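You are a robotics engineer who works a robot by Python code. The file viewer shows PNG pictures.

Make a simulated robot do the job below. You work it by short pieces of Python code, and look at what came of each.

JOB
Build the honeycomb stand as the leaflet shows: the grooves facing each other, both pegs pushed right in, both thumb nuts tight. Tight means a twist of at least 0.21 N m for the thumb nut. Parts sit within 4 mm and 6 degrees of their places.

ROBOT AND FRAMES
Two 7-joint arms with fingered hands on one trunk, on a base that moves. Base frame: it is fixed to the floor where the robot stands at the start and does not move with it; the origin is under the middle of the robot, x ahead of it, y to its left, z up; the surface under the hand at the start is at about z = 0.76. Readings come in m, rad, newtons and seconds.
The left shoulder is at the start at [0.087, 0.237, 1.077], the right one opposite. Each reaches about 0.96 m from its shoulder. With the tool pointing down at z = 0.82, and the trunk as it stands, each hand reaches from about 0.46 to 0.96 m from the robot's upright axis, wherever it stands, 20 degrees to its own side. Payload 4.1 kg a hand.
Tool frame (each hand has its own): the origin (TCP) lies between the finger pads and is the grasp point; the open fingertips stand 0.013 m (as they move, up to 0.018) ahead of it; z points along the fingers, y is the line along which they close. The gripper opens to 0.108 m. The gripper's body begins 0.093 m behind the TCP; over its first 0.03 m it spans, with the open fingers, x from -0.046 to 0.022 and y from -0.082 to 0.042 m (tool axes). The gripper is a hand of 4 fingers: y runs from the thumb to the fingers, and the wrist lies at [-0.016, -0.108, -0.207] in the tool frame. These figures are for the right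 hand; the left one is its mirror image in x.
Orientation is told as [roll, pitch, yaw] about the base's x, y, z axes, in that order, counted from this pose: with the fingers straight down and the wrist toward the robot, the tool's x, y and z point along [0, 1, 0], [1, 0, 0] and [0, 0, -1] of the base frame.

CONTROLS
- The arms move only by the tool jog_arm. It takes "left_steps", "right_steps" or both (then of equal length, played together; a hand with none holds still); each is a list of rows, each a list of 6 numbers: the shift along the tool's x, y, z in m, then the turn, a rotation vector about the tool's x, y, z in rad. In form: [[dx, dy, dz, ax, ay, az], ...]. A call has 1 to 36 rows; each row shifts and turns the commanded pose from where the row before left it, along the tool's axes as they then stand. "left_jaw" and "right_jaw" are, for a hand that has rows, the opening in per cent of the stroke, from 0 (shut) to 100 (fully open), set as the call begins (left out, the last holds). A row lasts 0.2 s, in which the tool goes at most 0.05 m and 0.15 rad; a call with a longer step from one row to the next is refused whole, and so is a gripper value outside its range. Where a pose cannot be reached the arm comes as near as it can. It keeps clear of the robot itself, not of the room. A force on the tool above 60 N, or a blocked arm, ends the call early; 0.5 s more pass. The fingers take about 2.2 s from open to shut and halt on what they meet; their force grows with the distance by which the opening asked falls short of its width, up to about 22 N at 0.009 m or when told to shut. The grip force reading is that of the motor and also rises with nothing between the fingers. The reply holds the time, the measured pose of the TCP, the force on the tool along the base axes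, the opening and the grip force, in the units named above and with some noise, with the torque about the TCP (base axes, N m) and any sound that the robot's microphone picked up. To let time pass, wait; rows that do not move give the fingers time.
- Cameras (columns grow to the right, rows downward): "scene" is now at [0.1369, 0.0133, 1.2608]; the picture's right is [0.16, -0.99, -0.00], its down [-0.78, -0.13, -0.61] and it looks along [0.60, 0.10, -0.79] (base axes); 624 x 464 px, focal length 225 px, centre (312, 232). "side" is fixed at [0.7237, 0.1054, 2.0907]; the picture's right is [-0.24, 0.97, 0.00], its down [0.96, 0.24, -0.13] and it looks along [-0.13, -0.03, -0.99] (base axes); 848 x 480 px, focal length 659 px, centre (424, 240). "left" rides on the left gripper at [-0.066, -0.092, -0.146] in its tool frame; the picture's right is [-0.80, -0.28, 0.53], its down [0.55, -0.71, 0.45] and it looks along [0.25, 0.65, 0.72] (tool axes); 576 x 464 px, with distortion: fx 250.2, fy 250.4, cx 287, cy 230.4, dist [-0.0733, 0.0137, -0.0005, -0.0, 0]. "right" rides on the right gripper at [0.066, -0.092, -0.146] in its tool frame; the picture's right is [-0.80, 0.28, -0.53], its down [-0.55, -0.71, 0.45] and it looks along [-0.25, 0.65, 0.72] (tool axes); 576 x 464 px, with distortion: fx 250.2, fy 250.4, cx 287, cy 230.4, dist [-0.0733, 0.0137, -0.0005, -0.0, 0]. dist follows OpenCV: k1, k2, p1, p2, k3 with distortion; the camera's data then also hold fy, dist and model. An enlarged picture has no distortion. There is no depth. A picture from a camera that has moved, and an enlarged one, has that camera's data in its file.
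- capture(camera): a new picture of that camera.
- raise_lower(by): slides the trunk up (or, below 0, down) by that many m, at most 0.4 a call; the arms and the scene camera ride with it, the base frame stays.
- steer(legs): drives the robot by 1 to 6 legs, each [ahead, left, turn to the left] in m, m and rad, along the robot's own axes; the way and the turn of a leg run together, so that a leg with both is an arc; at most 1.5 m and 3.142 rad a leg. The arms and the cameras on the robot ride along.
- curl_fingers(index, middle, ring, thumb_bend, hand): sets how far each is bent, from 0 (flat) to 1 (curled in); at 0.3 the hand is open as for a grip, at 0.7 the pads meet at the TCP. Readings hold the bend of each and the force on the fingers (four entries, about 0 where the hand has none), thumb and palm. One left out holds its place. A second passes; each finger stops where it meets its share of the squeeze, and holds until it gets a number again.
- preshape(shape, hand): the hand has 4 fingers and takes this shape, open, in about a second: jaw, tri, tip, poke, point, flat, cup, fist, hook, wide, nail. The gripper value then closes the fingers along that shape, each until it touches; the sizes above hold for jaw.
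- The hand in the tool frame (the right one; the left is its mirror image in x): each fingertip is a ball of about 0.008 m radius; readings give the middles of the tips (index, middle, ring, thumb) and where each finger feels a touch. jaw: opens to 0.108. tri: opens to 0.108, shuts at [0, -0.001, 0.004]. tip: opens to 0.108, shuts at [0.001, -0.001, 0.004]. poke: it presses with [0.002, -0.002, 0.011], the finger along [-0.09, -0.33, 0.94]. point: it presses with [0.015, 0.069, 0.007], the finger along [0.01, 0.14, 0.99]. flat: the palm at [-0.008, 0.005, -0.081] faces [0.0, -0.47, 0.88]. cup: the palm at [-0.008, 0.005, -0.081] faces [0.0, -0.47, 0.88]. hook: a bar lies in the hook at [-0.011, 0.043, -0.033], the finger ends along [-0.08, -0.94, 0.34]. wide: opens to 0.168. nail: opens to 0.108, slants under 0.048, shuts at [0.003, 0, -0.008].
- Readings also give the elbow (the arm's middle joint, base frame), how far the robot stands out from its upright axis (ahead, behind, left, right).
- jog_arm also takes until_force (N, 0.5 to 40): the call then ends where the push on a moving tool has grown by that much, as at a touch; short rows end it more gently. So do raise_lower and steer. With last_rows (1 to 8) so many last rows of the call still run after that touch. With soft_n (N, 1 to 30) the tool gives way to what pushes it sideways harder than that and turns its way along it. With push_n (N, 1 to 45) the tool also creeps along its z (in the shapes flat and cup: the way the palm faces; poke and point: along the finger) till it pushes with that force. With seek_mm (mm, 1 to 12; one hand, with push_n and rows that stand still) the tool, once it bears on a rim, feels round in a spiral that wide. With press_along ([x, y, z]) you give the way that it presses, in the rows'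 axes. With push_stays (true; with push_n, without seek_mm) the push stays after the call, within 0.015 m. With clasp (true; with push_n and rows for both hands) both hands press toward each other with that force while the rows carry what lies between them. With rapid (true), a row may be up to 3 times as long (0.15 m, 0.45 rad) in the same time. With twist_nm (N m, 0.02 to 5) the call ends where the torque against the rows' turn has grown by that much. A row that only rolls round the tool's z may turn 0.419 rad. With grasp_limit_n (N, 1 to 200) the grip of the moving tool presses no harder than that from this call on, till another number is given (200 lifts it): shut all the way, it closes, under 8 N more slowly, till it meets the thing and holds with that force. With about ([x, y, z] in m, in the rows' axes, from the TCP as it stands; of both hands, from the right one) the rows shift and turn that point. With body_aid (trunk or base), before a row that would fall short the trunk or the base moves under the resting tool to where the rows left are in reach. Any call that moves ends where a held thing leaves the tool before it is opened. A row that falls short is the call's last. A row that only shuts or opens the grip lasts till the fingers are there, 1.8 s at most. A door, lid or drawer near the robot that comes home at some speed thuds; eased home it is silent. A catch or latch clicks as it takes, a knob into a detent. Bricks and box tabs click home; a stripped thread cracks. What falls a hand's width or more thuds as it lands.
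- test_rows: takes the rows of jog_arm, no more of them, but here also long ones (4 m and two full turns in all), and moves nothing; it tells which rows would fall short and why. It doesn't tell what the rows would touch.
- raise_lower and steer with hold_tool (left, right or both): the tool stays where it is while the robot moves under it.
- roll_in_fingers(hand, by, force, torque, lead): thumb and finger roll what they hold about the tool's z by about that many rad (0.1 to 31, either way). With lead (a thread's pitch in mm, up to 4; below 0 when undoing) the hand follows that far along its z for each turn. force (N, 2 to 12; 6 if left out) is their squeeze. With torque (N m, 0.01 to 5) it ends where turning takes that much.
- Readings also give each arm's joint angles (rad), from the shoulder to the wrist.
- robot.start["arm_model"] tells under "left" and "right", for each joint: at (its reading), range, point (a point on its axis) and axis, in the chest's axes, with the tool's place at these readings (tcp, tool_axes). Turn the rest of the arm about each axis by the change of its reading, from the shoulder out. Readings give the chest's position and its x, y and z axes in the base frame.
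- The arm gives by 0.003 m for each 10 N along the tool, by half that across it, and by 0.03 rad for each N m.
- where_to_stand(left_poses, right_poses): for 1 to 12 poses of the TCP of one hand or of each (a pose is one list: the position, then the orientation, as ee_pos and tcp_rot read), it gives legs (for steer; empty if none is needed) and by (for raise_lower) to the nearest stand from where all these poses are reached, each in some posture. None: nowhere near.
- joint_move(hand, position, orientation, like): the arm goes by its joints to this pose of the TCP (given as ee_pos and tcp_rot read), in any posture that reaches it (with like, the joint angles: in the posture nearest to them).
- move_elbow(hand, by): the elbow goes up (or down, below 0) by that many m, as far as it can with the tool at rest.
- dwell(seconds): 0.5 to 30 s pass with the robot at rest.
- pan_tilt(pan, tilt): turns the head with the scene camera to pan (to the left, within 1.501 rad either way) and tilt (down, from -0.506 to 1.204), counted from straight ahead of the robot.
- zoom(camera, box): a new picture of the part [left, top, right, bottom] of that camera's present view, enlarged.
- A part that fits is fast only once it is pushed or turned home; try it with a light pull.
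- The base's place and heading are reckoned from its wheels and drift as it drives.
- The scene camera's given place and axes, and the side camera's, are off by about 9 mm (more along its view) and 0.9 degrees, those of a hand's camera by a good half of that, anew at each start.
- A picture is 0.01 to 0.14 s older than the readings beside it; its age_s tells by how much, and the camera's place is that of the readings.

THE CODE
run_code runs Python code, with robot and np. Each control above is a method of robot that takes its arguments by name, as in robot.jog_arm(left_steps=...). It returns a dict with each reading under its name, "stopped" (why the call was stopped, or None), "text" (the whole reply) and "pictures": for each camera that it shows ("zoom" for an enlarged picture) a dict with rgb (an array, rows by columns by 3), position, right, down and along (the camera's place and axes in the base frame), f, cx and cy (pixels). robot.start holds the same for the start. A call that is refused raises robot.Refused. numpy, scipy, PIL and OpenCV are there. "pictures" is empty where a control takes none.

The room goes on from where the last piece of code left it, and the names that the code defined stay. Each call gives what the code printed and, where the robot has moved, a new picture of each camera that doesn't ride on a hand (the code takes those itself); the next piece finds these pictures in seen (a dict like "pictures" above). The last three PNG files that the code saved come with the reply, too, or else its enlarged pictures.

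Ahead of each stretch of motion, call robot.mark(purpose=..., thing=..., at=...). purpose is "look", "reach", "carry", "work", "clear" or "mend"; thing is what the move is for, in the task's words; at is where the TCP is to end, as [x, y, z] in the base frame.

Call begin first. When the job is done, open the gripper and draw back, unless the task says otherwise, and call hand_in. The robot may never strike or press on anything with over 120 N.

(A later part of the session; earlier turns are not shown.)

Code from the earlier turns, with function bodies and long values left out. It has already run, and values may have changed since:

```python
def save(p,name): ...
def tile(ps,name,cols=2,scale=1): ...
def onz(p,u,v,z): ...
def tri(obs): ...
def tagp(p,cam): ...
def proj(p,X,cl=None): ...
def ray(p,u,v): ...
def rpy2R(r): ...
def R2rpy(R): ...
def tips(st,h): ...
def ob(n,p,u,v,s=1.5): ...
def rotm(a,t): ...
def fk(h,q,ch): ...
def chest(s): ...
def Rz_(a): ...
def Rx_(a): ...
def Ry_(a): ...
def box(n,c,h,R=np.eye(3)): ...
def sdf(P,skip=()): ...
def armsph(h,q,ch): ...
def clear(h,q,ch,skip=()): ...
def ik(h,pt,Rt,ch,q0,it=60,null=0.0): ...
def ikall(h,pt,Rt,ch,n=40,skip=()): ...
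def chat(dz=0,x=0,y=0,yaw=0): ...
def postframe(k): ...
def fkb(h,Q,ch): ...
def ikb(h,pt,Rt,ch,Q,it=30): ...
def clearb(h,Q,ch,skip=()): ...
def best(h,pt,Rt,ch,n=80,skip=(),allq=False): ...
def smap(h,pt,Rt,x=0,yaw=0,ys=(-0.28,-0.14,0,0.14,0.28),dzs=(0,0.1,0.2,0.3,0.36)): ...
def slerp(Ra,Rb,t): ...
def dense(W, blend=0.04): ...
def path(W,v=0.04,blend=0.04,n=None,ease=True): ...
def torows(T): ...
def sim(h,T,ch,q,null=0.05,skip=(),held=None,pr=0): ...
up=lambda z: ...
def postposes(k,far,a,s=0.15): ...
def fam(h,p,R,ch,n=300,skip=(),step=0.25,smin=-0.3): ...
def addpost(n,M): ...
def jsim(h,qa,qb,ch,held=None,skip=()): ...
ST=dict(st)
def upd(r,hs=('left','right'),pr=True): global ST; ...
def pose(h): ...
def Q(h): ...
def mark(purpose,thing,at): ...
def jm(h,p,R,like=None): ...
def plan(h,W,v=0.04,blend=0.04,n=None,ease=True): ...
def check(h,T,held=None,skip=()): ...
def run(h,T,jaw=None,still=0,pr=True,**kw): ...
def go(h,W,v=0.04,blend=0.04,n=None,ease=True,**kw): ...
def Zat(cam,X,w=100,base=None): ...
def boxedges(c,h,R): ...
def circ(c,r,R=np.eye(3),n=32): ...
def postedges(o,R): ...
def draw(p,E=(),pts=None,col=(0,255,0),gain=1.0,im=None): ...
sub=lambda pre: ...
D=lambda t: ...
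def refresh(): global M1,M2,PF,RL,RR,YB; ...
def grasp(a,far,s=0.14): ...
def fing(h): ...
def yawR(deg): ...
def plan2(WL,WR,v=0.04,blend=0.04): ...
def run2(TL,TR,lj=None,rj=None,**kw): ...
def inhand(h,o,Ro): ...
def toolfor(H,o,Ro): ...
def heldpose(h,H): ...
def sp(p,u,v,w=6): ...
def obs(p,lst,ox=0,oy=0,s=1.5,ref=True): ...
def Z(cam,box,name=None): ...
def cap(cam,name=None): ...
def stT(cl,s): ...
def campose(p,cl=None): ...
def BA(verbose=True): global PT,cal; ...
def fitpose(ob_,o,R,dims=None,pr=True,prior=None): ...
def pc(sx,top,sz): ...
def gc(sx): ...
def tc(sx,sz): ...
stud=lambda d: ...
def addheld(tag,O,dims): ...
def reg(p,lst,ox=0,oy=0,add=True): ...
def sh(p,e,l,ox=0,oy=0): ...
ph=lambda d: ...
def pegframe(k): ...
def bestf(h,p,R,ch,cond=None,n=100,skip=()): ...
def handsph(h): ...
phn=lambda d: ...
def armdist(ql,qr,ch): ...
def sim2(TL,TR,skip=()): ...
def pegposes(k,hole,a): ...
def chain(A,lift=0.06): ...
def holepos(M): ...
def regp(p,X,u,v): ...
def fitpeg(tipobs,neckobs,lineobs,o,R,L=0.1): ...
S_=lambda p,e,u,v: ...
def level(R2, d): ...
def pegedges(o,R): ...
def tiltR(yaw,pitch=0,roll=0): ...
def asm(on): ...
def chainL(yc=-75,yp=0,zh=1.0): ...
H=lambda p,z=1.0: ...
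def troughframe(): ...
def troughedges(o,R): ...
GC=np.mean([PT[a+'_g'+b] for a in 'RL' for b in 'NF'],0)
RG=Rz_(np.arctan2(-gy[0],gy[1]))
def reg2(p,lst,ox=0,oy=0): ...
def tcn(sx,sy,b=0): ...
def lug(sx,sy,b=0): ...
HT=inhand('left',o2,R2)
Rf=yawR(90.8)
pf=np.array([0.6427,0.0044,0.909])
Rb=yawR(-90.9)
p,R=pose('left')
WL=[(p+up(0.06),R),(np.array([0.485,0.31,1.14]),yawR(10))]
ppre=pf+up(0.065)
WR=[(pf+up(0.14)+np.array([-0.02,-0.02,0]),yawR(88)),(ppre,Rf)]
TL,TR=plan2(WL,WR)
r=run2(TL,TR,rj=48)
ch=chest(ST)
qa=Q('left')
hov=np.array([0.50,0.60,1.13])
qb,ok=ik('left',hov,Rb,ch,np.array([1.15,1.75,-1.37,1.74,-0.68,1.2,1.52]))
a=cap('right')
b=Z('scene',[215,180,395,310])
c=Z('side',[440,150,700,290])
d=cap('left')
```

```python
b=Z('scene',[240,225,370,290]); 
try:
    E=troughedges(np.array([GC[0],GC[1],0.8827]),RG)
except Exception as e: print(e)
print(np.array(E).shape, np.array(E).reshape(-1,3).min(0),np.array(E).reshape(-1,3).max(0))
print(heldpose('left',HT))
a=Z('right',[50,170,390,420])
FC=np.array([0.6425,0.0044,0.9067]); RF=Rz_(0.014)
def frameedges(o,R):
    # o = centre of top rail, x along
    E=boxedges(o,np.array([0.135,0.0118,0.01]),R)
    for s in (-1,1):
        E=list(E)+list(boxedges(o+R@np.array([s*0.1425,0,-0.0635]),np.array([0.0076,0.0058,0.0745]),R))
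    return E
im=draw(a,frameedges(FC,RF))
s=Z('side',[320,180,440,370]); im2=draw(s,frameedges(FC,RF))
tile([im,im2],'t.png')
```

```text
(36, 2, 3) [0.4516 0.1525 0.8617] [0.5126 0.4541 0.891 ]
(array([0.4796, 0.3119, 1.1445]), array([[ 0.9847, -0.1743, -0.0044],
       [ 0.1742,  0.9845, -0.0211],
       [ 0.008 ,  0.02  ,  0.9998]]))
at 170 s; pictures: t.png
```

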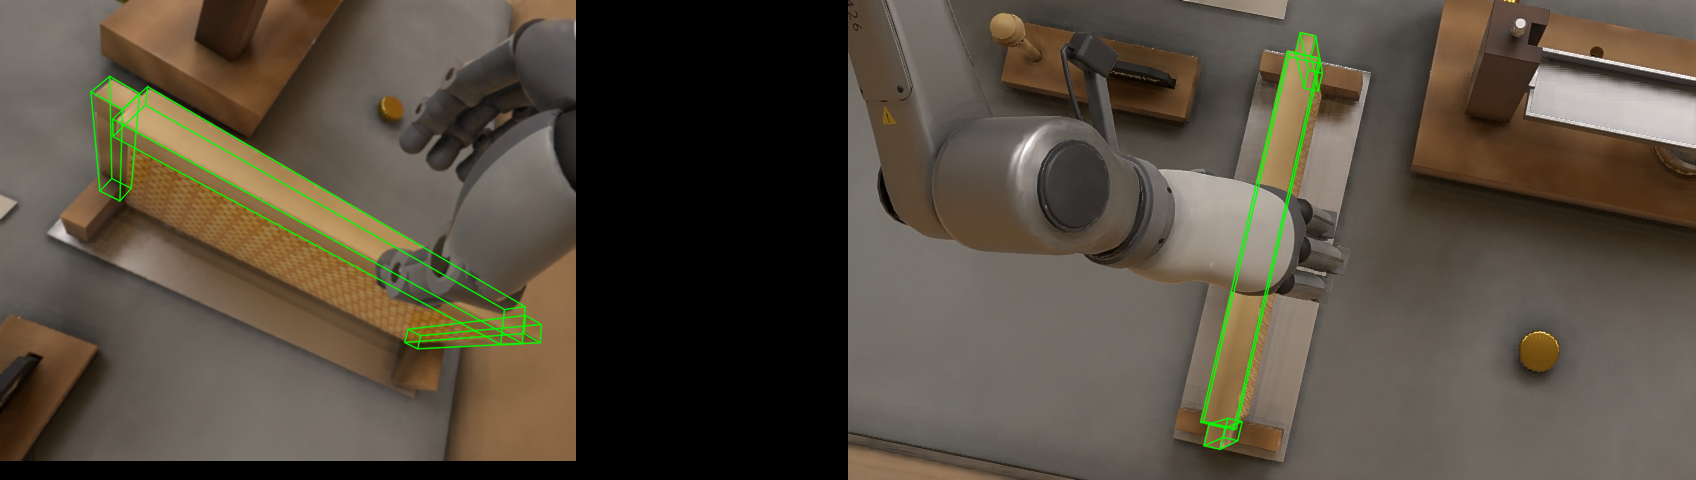

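```python
mark('reach','top bar',hov)
r=jm('left',hov,Rb,like=qb)
pf=np.array([0.6405,0.0044,0.909])
mark('reach','comb frame',pf)
r=go('right',[(pf,Rf)],v=0.025)
print(r['right_force'],r['right_finger forces'])
print(tips(ST,'right'))
a=Z('right',[150,150,450,400]); b=Z('scene',[350,160,450,260]); 
b2=Z('scene',[240,225,370,290]); im=draw(b2,troughedges(np.array([GC[0],GC[1],0.9037]),RG))
tile([a,b,im,cap('left')],'t.png')
```

```text
t 174.0 stopped: None
  left [0.4993, 0.6, 1.1298] [-0.004, -0.002, -1.59] F [-0.3, 0.6, -0.1] T [0.02, 0.0, 0.0] w 0.0712 0.0 q [ 1.18  1.64 -1.32  1.59 -0.7   1.3   1.59] elb [0.1943, 0.79, 1.3602]
t 176.0 stopped: None
  right [0.6408, 0.0011, 0.9088] [0.002, 0.001, 1.588] F [0.4, -0.2, 0.5] T [0.01, 0.01, -0.02] w 0.0512 0.1 q [ 1.23  0.93 -1.66  1.19 -0.68  0.89  1.58] elb [0.3859, -0.2667, 1.2432]
  | right joints allow a turn about the tool's z of: [1.047, -6.283]
[0.4, -0.2, 0.5] [0.0, 0.1, 0.0, 0.0, 0.0, 0.0]
[[ 0.6315  0.034   0.905 ]
 [ 0.6504  0.0342  0.9048]
 [ 0.6686  0.0358  0.9085]
 [ 0.6445 -0.033   0.9053]]
at 176 s; pictures: scene, side, t.png
```

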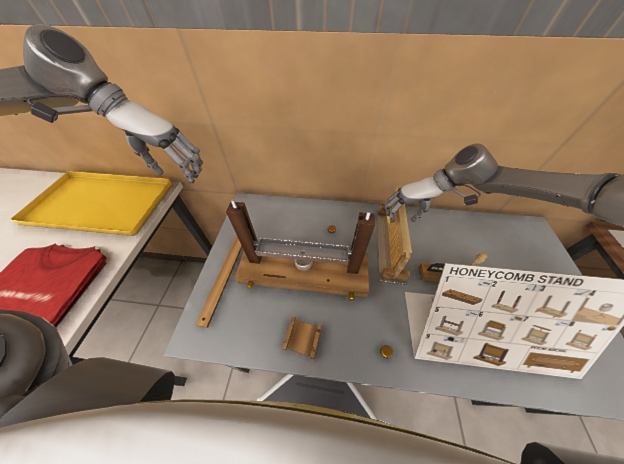

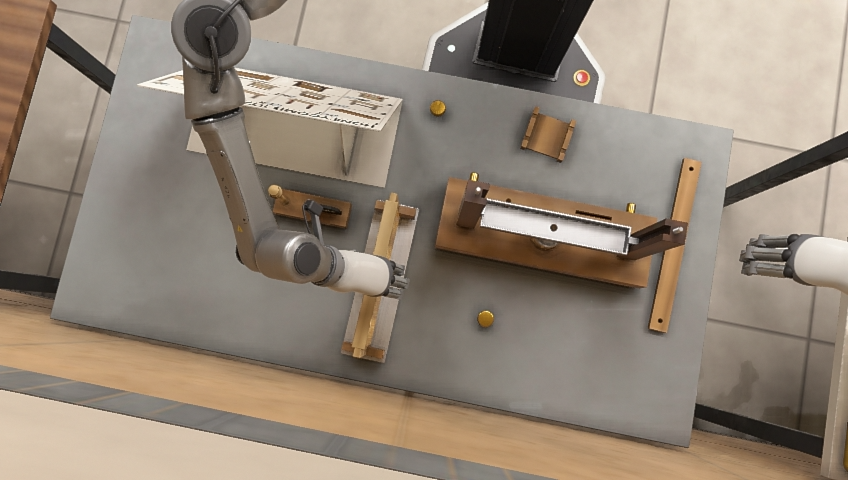

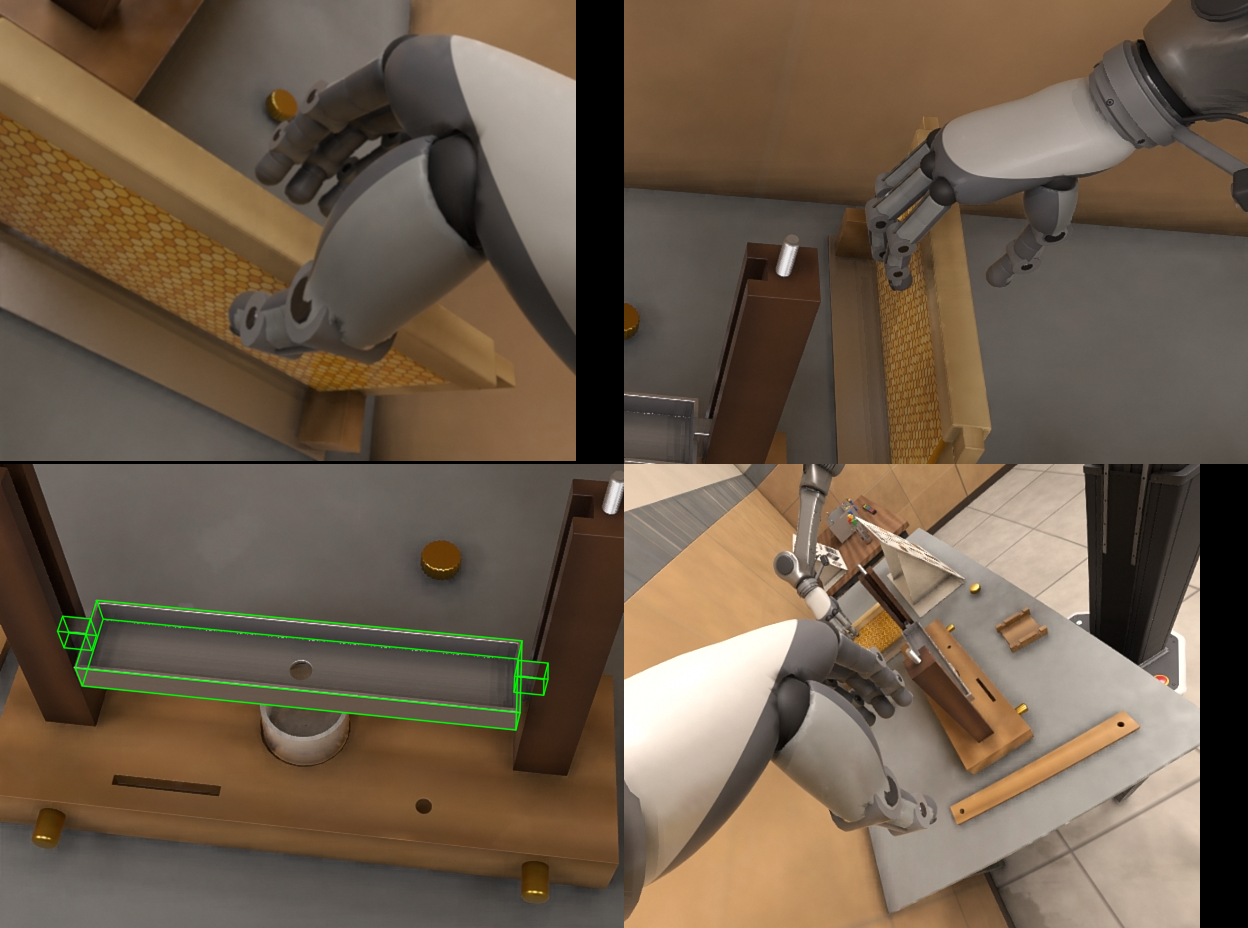

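```python
r=go('right',[(pf,Rf)],n=1,ease=False,jaw=0,still=1)
r=run('right',None,still=2)
print(r['right_finger forces'],r['right_force'],r['right_ft_torque'])
print(tips(ST,'right'))
```

```text
t 176.9 stopped: None
  right [0.6404, 0.0033, 0.9097] [0.002, 0.001, 1.588] F [-0.4, -0.4, -0.8] T [0.02, -0.01, 0.0] w 0.0347 0.0 q [ 1.23  0.93 -1.66  1.2  -0.68  0.88  1.58] elb [0.3849, -0.2639, 1.2402]
  | right joints allow a turn about the tool's z of: [1.047, -6.283]
t 178.0 stopped: None
  right [0.6407, 0.0035, 0.9096] [0.002, -0.001, 1.589] F [0.5, 0.4, 0.6] T [0.03, 0.02, 0.01] w 0.0181 22.7 q [ 1.23  0.93 -1.66  1.2  -0.68  0.88  1.58] elb [0.3874, -0.2655, 1.2384]
  | right joints allow a turn about the tool's z of: [1.047, -6.283]
[12.3, 5.3, 4.2, 0.1, 21.3, 0.0] [0.5, 0.4, 0.6] [0.03, 0.02, 0.01]
[[ 0.6305  0.0175  0.9059]
 [ 0.6493  0.0177  0.9057]
 [ 0.6683  0.0175  0.9084]
 [ 0.6423 -0.018   0.907 ]]
at 178 s; pictures: scene, side
```

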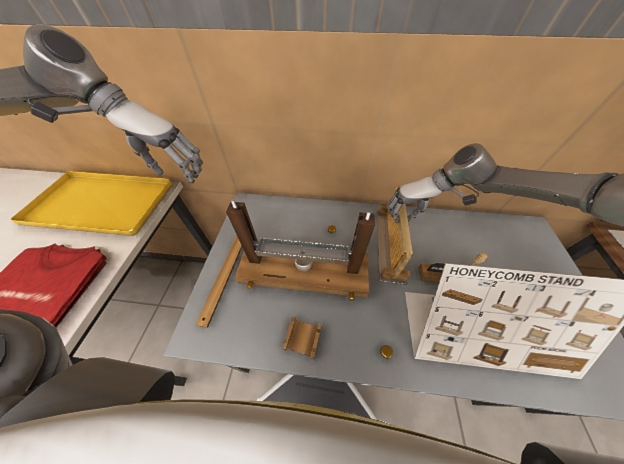

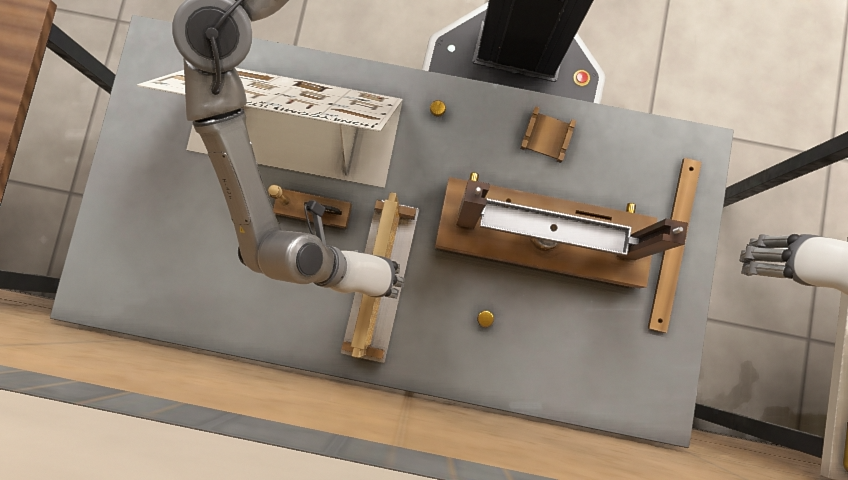

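```python
p,R=pose('right')
mark('carry','comb frame',[0.482,0.303,1.05])
r=go('right',[(p+np.array([0,0.003,0.012]),R),(p+np.array([0,0.003,0.09]),R)],v=0.018,blend=0.005,still=2)
print(r['right_finger forces'],r['right_force'],r['right_ft_torque'],r['text'][-300:])
print(tips(ST,'right'))
f1=Z('scene',[350,130,470,290]); f2=Z('side',[310,170,440,380]); f3=Z('right',[20,100,500,464]); f4=Zat('left',np.array([0.64,0.005,0.93]),110)
tile([f1,f2,f3,f4],'t.png')
```

```text
t 180.5 stopped: None
  right [0.6409, 0.0071, 0.9985] [0.003, -0.001, 1.588] F [-0.4, 0.1, -8.8] T [0.05, 0.03, 0.0] w 0.0153 22.2 q [ 1.36  1.02 -1.65  1.3  -0.69  0.95  1.7 ] elb [0.384, -0.2744, 1.2963]
  | right joints allow a turn about the tool's z of: [1.047, -5.061]
[11.7, 5.7, 2.9, 0.0, 20.4, 0.0] [-0.4, 0.1, -8.8] [0.05, 0.03, 0.0]  -5.061]
trunk travel left (down, up): [-0.782, 0.158]
robot x, y, heading: [-0.0129, 0.1988, -0.006]
stands out: [0.731, 0.289, 0.666, 0.551]
chest position: [-0.0048, 0.1971, 1.2753]
chest axes: [[1.0, -0.0019, -0.0051], [0.0019, 1.0, -0.0005], [0.0051, 0.0005, 1.0]]
head pan, tilt: [0.161, 0.913]
[[ 0.6326  0.0214  0.9942]
 [ 0.6503  0.0211  0.9944]
 [ 0.6689  0.0207  0.9983]
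 [ 0.6425 -0.0144  0.9959]]
at 181 s; pictures: scene, side, t.png
```

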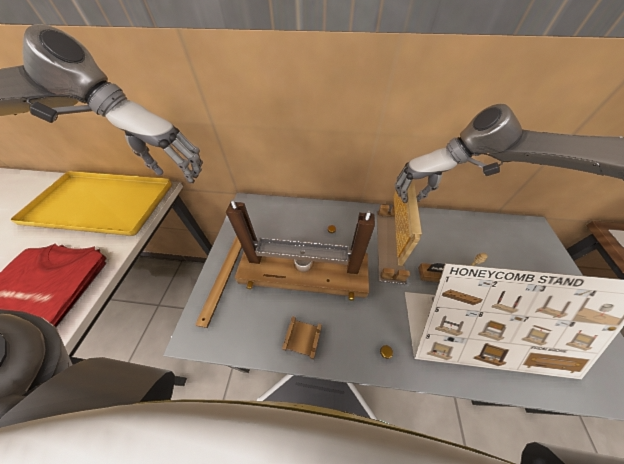

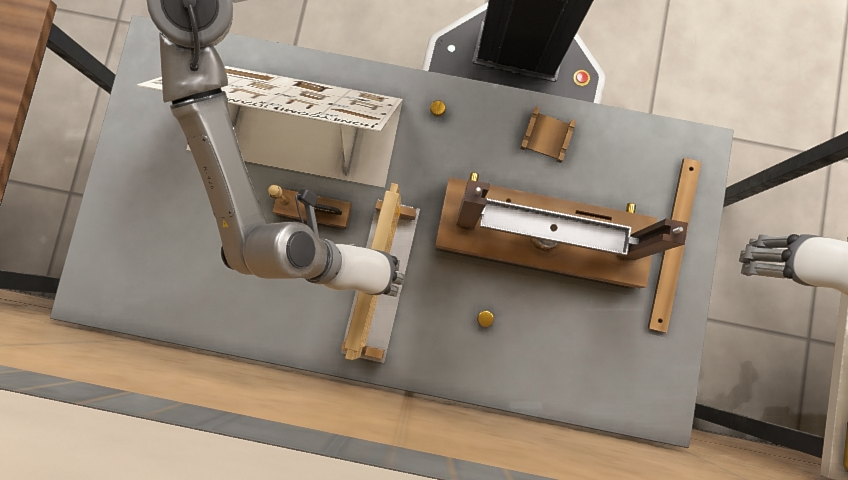

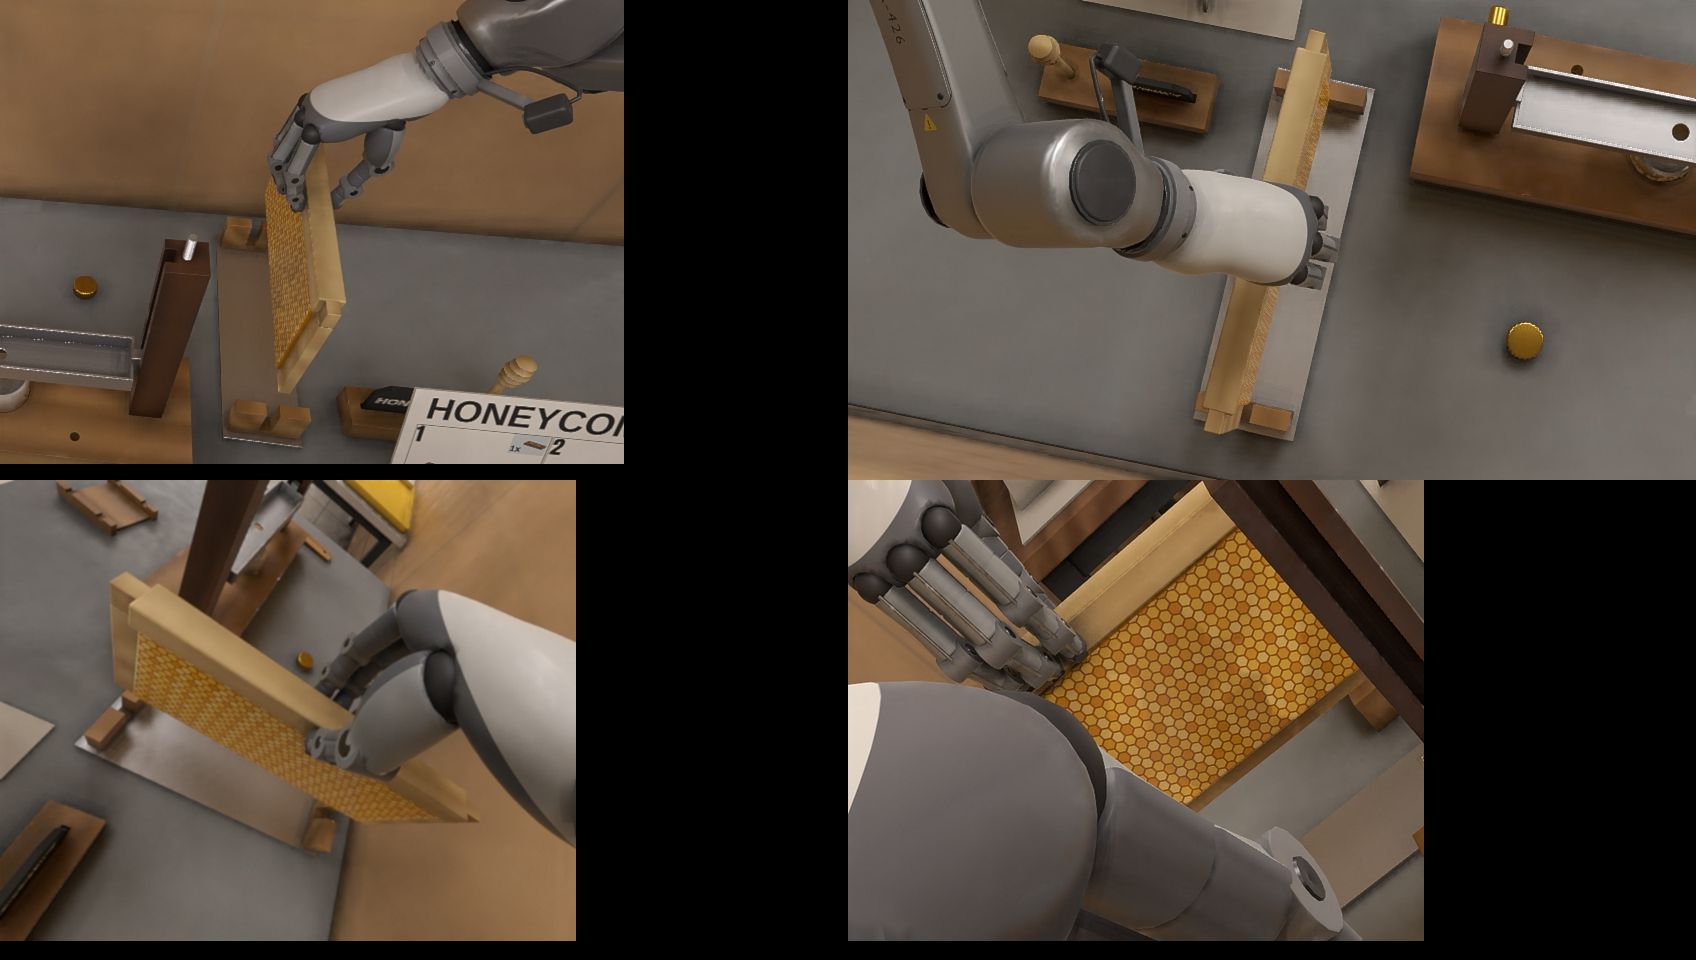

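```python
p,R=pose('right')
o0=np.array([0.6425,0.0033,0.9067+0.0889]); 
g1=Z('scene',[385,215,425,275]); g2=Z('right',[90,160,220,300]); g3=Z('right',[330,350,440,420]); g4=Z('scene',[375,140,435,215])
ims=[draw(g,frameedges(o0,RF)) for g in (g1,g2,g3,g4)]
tile(ims,'t.png'); tile([g1,g2,g3,g4],'t2.png')
import inspect
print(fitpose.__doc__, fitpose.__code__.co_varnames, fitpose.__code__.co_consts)
```

```text
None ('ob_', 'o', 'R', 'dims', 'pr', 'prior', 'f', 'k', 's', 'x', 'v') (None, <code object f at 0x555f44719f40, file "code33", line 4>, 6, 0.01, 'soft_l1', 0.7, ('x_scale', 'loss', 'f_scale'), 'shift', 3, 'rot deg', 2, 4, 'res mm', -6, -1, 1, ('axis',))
at 181 s; pictures: t.png, t2.png
```

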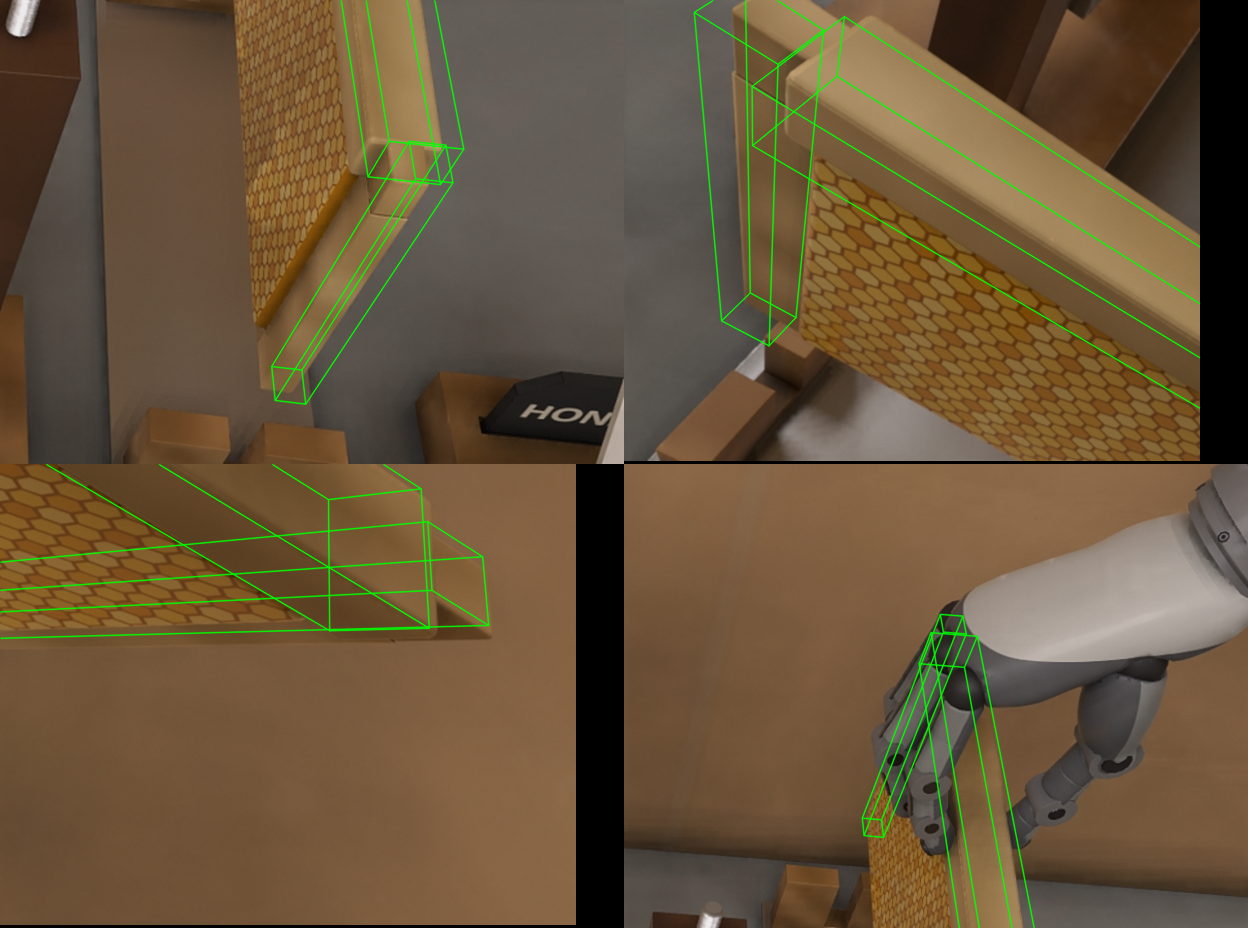

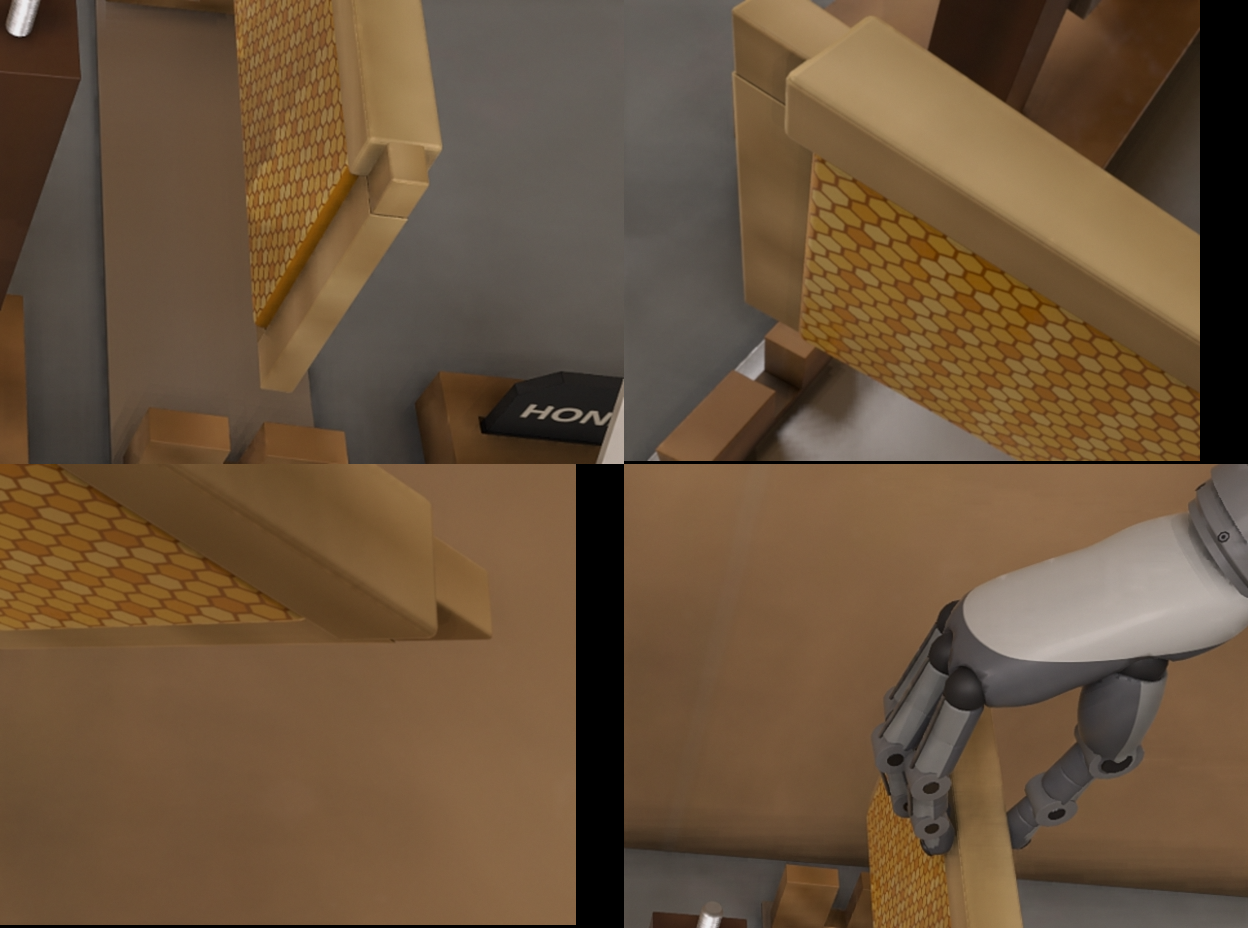

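```python
from scipy.optimize import least_squares
from scipy.spatial.transform import Rotation as Rot
def fit6(O,o,R,L=(),pr=True,prior=None):
    # O: (pic,Xobj,u,v); L: (pic,Xa,Xb,u,v) point on the line
    def res(x):
        Rr=Rot.from_rotvec(x[3:6]).as_matrix()@R; oo=o+x[:3]; out=[]
        for pc,X,u,v in O:
            Xw=oo+Rr@np.array(X); uv=np.array(proj(pc,Xw)).ravel()[:2]
            k=np.dot(Xw-pc['position'],pc['along'])/pc['f']*1000
            out+=list((uv-[u,v])*k)
        for pc,Xa,Xb,u,v in L:
            A=oo+Rr@np.array(Xa);B=oo+Rr@np.array(Xb)
            a=np.array(proj(pc,A)).ravel()[:2];b=np.array(proj(pc,B)).ravel()[:2]
            k=np.dot((A+B)/2-pc['position'],pc['along'])/pc['f']*1000
            d=(b-a)/np.linalg.norm(b-a); out.append(k*(d[0]*(v-a[1])-d[1]*(u-a[0])))
        if prior is not None: out+=list(x/np.array(prior))
        return np.array(out)
    s=least_squares(res,np.zeros(6),x_scale=0.01,loss='soft_l1',f_scale=0.8)
    x=s.x; Rr=Rot.from_rotvec(x[3:6]).as_matrix()@R
    if pr: print('shift mm',(x[:3]*1000).round(1),'rot deg',np.degrees(x[3:]).round(2),'res',res(x).round(1))
    return o+x[:3],Rr
print(list(g1.keys()))
a,b,c,tw,tl,tb=0.135,0.0118,0.010,0.0058,0.1502,-0.137
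O=[(g1,(-a,b,c),369,138),(g1,(-a,-b,c),441,147),(g1,(-tl,tw,c),390,180),(g1,(-tl,-tw,c),428,183),(g1,(-tl,tw,tb),262,388),(g1,(-tl,-tw,tb),293,391),
(g2,(-a,-b,c),162,76),(g2,(-a,b,c),248,15),(g2,(-a,-b,-c),162,131),(g2,(-tl,-tw,c),109,8),(g2,(-tl,-tw,tb),121,300),
(g3,(a,b,c),430,36),(g3,(a,-b,c),437,171),(g3,(tl,tw,c),487,106),(g3,(tl,-tw,c),491,173)]
L=[(g3,(tl,-tw,c),(tl,-tw,tb),5,184)]
of,Rfr=fit6(O,o0,RF,L)
print(of,Rot.from_matrix(Rfr).as_euler('xyz'))
HF=inhand('right',of,Rfr); print(HF)
s1=Z('side',[375,175,415,225]); s2=Z('side',[335,325,375,375])
tile([draw(g,frameedges(of,Rfr)) for g in (g1,g2,s1,s2)],'t.png')
```

```text
['position', 'right', 'down', 'along', 'f', 'cx', 'cy', 'age_s', 'rgb', 'cam', 'stand', '_R']
shift mm [ 1.7  2.5 -0.6] rot deg [-0.27 -0.45 -1.48] res [-0.6 -0.4  0.2 -0.3  0.2 -1.1 -0.  -0.6 -1.4  1.8 -1.6  2.2 -0.2  0.1  0.3 -0.6 -0.7  0.8 -0.3  0.1 -0.4  3.6  0.  -0.4  0.1  0.3  0.1 -0.3  0.3 -0.1  0.5]
[0.6442 0.0058 0.995 ] [-0.0048 -0.0079 -0.0118]
(array([-0.0033, -0.0013,  0.0034]), array([[-0.9995, -0.029 ,  0.0107],
       [-0.029 ,  0.9996,  0.006 ],
       [-0.0109,  0.0057, -0.9999]]))
at 181 s; pictures: t.png
```

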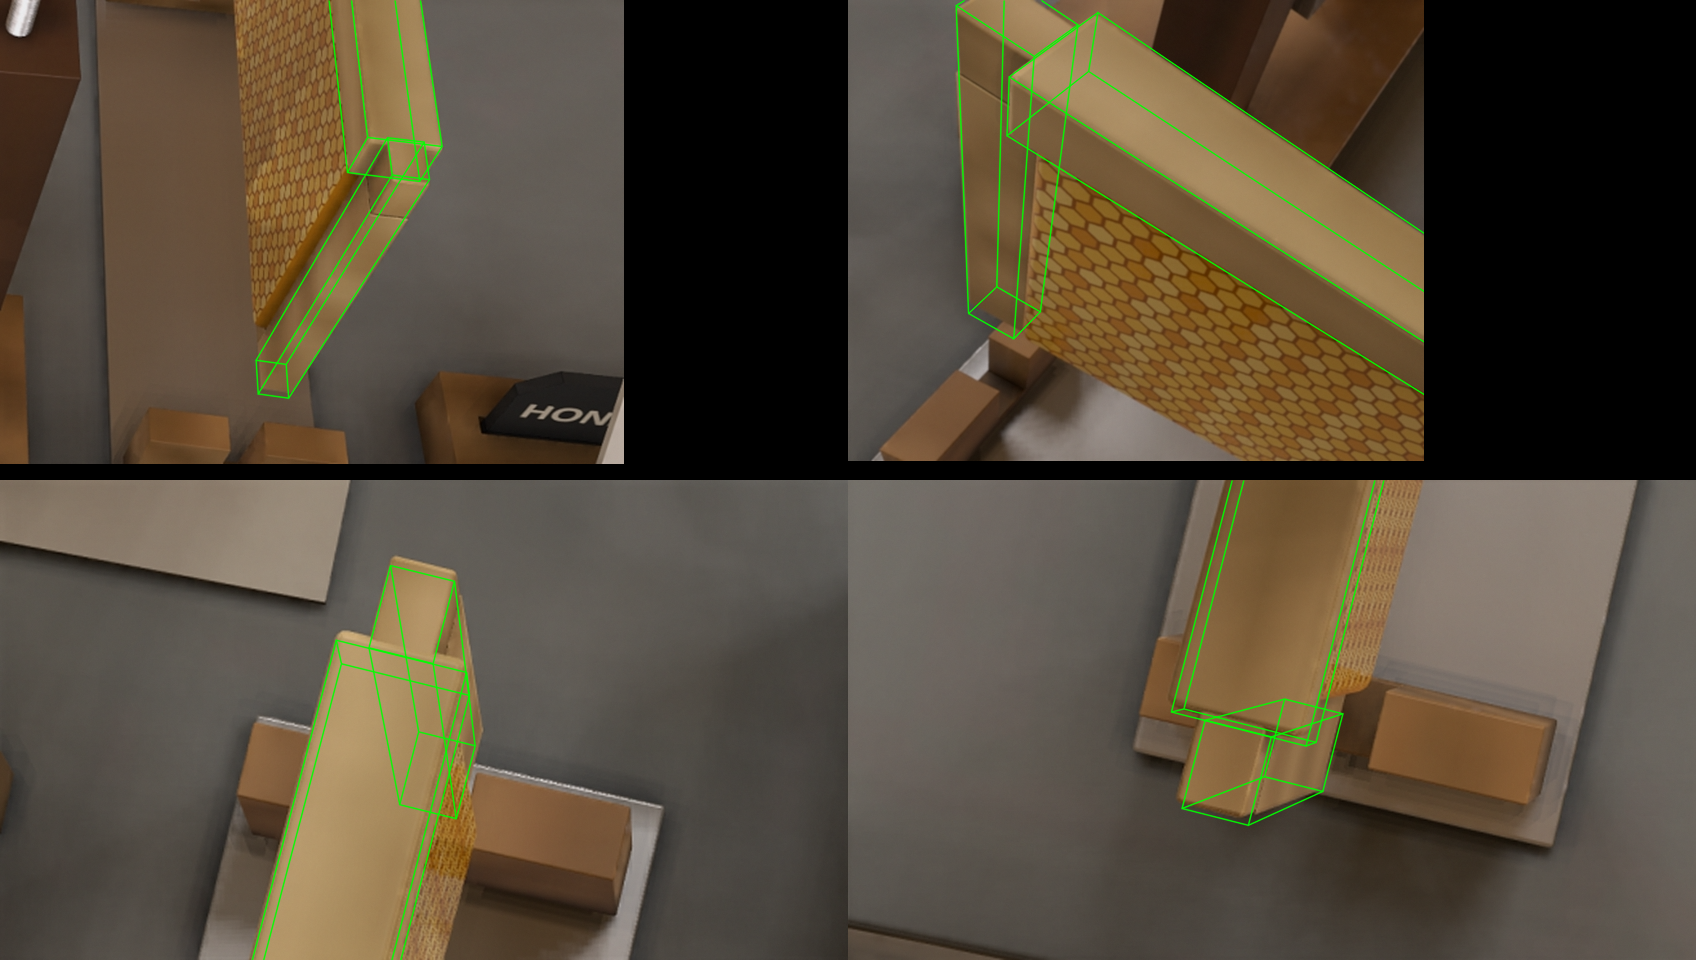

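```python
for tb in (-0.137,-0.133,-0.130,-0.127):
    O=[(g1,(-a,b,c),368,137),(g1,(-a,-b,c),442,146),(g1,(-tl,tw,c),390,180),(g1,(-tl,-tw,c),428,183),(g1,(-tl,tw,tb),262,388),(g1,(-tl,-tw,tb),293,391),
(g2,(-a,-b,c),162,76),(g2,(-a,b,c),248,13),(g2,(-a,-b,-c),162,133),(g2,(-tl,-tw,c),109,8),(g2,(-tl,-tw,tb),121,300),
(g3,(a,b,c),430,36),(g3,(a,-b,c),437,171),(g3,(tl,tw,c),487,106),(g3,(tl,-tw,c),491,173),
(s1,(-tl,-tw,c),393,76),(s1,(-tl,tw,c),458,91),(s1,(-a,-b,c),338,150),(s1,(-a,b,c),466,180),(s2,(tl,-tw,c),331,320),(s2,(tl,tw,c),397,337)]
    L=[(g3,(tl,-tw,c),(tl,-tw,tb),5,184)]
    print(tb); of,Rfr=fit6(O,o0,RF,L)
```

```text
-0.137
shift mm [ 1.   2.4 -0.1] rot deg [-0.13 -0.47 -1.6 ] res [-0.2  0.2  0.   0.3  0.3 -0.9  0.  -0.3 -1.7  2.  -1.9  2.6 -0.8 -0.6 -0.2 -0.9 -1.2 -0.3 -0.9 -0.7 -0.7  2.7  0.1 -0.3  0.   0.4  0.2 -0.1  0.4  0.2 -0.2
  1.  -0.4  1.1 -0.1  1.   0.3  1.4  0.2  0.6  0.2  0.6  0.4]
-0.133
shift mm [ 1.   2.4 -0.2] rot deg [-0.05 -0.47 -1.61] res [-0.2  0.3 -0.   0.4  0.3 -0.8  0.  -0.2 -0.8  0.2 -0.9  0.7 -0.9 -0.6 -0.3 -0.9 -1.2 -0.3 -0.9 -0.7 -0.6  1.1  0.  -0.3 -0.1  0.5  0.1 -0.1  0.3  0.2 -0.1
  0.9 -0.3  1.1 -0.1  0.9  0.3  1.3  0.1  0.5  0.2  0.5  0.3]
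-0.13
shift mm [ 0.9  2.4 -0.4] rot deg [ 0.01 -0.52 -1.62] res [-0.3  0.6 -0.1  0.7  0.2 -0.5 -0.1  0.1 -0.1 -1.1 -0.2 -0.6 -1.  -0.5 -0.4 -0.8 -1.3 -0.2 -1.  -0.5 -0.5 -0.  -0.1 -0.3 -0.2  0.5 -0.1 -0.1  0.1  0.2 -0.1
  0.9 -0.3  1.1 -0.1  0.9  0.3  1.3  0.1  0.4  0.2  0.4  0.2]
-0.127
shift mm [ 0.9  2.4 -0.5] rot deg [ 0.16 -0.58 -1.63] res [-0.4  0.8 -0.3  0.9  0.1 -0.3 -0.2  0.3  0.3 -2.6  0.2 -2.  -1.  -0.3 -0.4 -0.6 -1.3 -0.  -1.  -0.3 -0.2 -1.3 -0.1 -0.2 -0.3  0.5 -0.  -0.1  0.1  0.2 -0.1
  1.  -0.3  1.1 -0.   0.9  0.3  1.3  0.1  0.4  0.1  0.4 -0. ]
at 181 s; pictures: none, as the robot has not moved
```

```python
tb=-0.131
O=[(x[0],(x[1][0],x[1][1],tb if x[1][2]<-0.1 else x[1][2]),x[2],x[3]) for x in O]
of,Rfr=fit6(O,o0,RF,[(g3,(tl,-tw,c),(tl,-tw,tb),5,184)])
HF=inhand('right',of,Rfr)
def frameedges(o,R):
    E=list(boxedges(o,np.array([0.135,0.0118,0.01]),R))
    for s in (-1,1):
        E+=list(boxedges(o+R@np.array([s*0.1426,0,-0.0605]),np.array([0.0076,0.0058,0.0705]),R))
    return E
RFT=RG@Rz_(np.pi/2)
ph,Rh=toolfor(HF,np.array([GC[0],GC[1],1.0627+0.131+0.032]),RFT)
print(ph,R2rpy(Rh))
p,R=pose('right')
W=[(p+up(0.10),R),(np.array([0.625,0.05,1.245]),yawR(103)),(ph+np.array([0.0,0,0.015]),Rh),(ph,Rh)]
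T=plan('right',W,v=0.028,blend=0.05)
print(len(T)); check('right',T,skip=('frame',))
# sweep check of frame bottom vs post
for (pp,RR_) in T[::2]:
    o=pp+RR_@HF[0]; Ro=RR_@HF[1]
    print(pp.round(3),[(o+Ro@np.array([s*0.15,0,tb])).round(3).tolist() for s in (-1,1)])
```

```text
shift mm [ 0.9  2.4 -0.3] rot deg [-0.01 -0.5  -1.62] res [-0.2  0.5 -0.1  0.6  0.2 -0.6 -0.   0.  -0.3 -0.7 -0.4 -0.1 -1.  -0.6 -0.4 -0.8 -1.3 -0.2 -1.  -0.6 -0.6  0.3 -0.1 -0.3 -0.2  0.5 -0.  -0.1  0.1  0.2 -0.1
  0.9 -0.3  1.1 -0.1  0.9  0.3  1.3  0.1  0.4  0.2  0.4  0.2]
[0.4808 0.3008 1.2289] [ 0.0117 -0.0015 -3.0744]
29
sim {'n': 29, 'bad': [], 'clear': (0.101, 'wall', 14, 15), 'margin': 0.12, 'held': (9,)} [ 1.87  0.31 -1.51  1.02 -0.65  1.88  1.06]
test: every row is in reach
[0.641 0.007 0.998] [[0.495, 0.008, 0.863], [0.795, 0.003, 0.866]]
[0.641 0.007 1.027] [[0.495, 0.008, 0.891], [0.795, 0.003, 0.894]]
[0.64  0.009 1.081] [[0.494, 0.008, 0.946], [0.794, 0.006, 0.949]]
[0.637 0.018 1.135] [[0.491, 0.011, 1.0], [0.791, 0.023, 1.003]]
[0.631 0.033 1.188] [[0.486, 0.015, 1.052], [0.784, 0.049, 1.055]]
[0.621 0.056 1.235] [[0.479, 0.021, 1.1], [0.772, 0.089, 1.103]]
[0.605 0.085 1.245] [[0.47, 0.028, 1.109], [0.747, 0.143, 1.112]]
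[0.588 0.115 1.245] [[0.465, 0.036, 1.109], [0.719, 0.195, 1.112]]
[0.571 0.144 1.245] [[0.462, 0.046, 1.109], [0.687, 0.244, 1.111]]
[0.554 0.173 1.244] [[0.463, 0.058, 1.109], [0.652, 0.291, 1.111]]
[0.537 0.202 1.244] [[0.466, 0.074, 1.109], [0.615, 0.335, 1.111]]
[0.52  0.232 1.244] [[0.471, 0.093, 1.11], [0.575, 0.375, 1.11]]
[0.504 0.261 1.244] [[0.478, 0.116, 1.11], [0.534, 0.411, 1.11]]
[0.487 0.29  1.242] [[0.485, 0.143, 1.108], [0.492, 0.443, 1.108]]
[0.481 0.301 1.229] [[0.487, 0.153, 1.095], [0.477, 0.453, 1.095]]
at 181 s; pictures: scene, side
```

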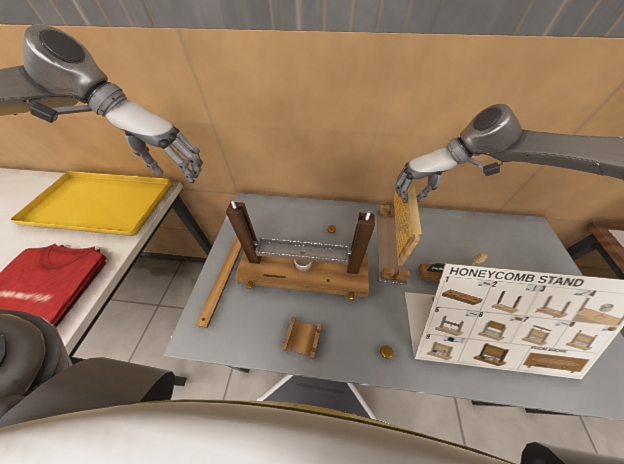

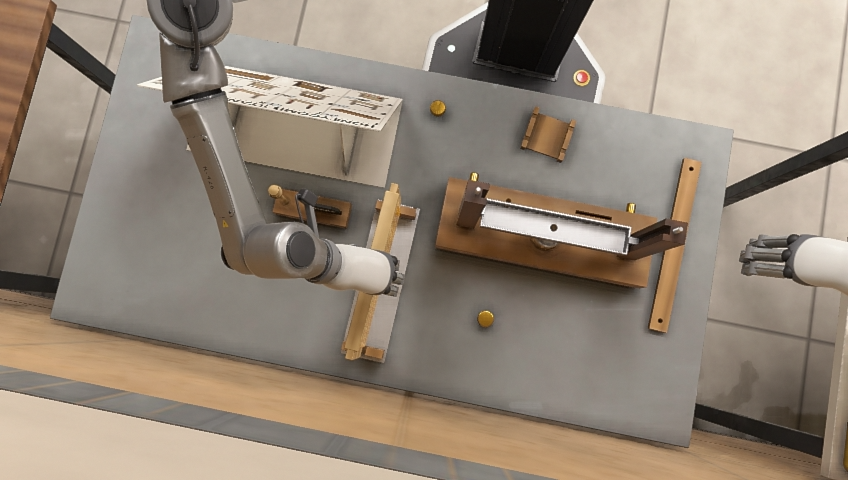

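```python
r=run('right',T,still=3)
print(r['right_finger forces'],r['right_force'],r['right_ft_torque'])
o,Ro=heldpose('right',HF); print(o,Rot.from_matrix(Ro).as_euler('xyz'))
Rb_=o+Ro@np.array([-0.15,0,tb]); Lb_=o+Ro@np.array([0.15,0,tb])
h1=Zat('scene',Rb_,36); h2=Zat('scene',Lb_,36); h3=Zat('left',Lb_,80); h4=cap('right')
tile([draw(g,frameedges(o,Ro)) for g in (h1,h2,h3,h4)],'t.png')
```

```text
t 188.0 stopped: None
  right [0.48, 0.3031, 1.229] [0.015, 0.004, -3.079] F [0.4, -0.6, -8.9] T [0.0, 0.05, -0.03] w 0.0145 21.7 q [ 1.87  0.33 -1.49  1.06 -0.66  1.86  1.09] elb [0.4443, 0.0208, 1.409]
  | right joints allow a turn about the tool's z of: [2.618, -4.363]
[11.5, 5.1, 3.2, 0.1, 19.7, 0.0] [0.4, -0.6, -8.9] [0.0, 0.05, -0.03]
[0.4813 0.3056 1.2258] [-0.0056  0.0032  1.602 ]
at 188 s; pictures: scene, side, t.png
```

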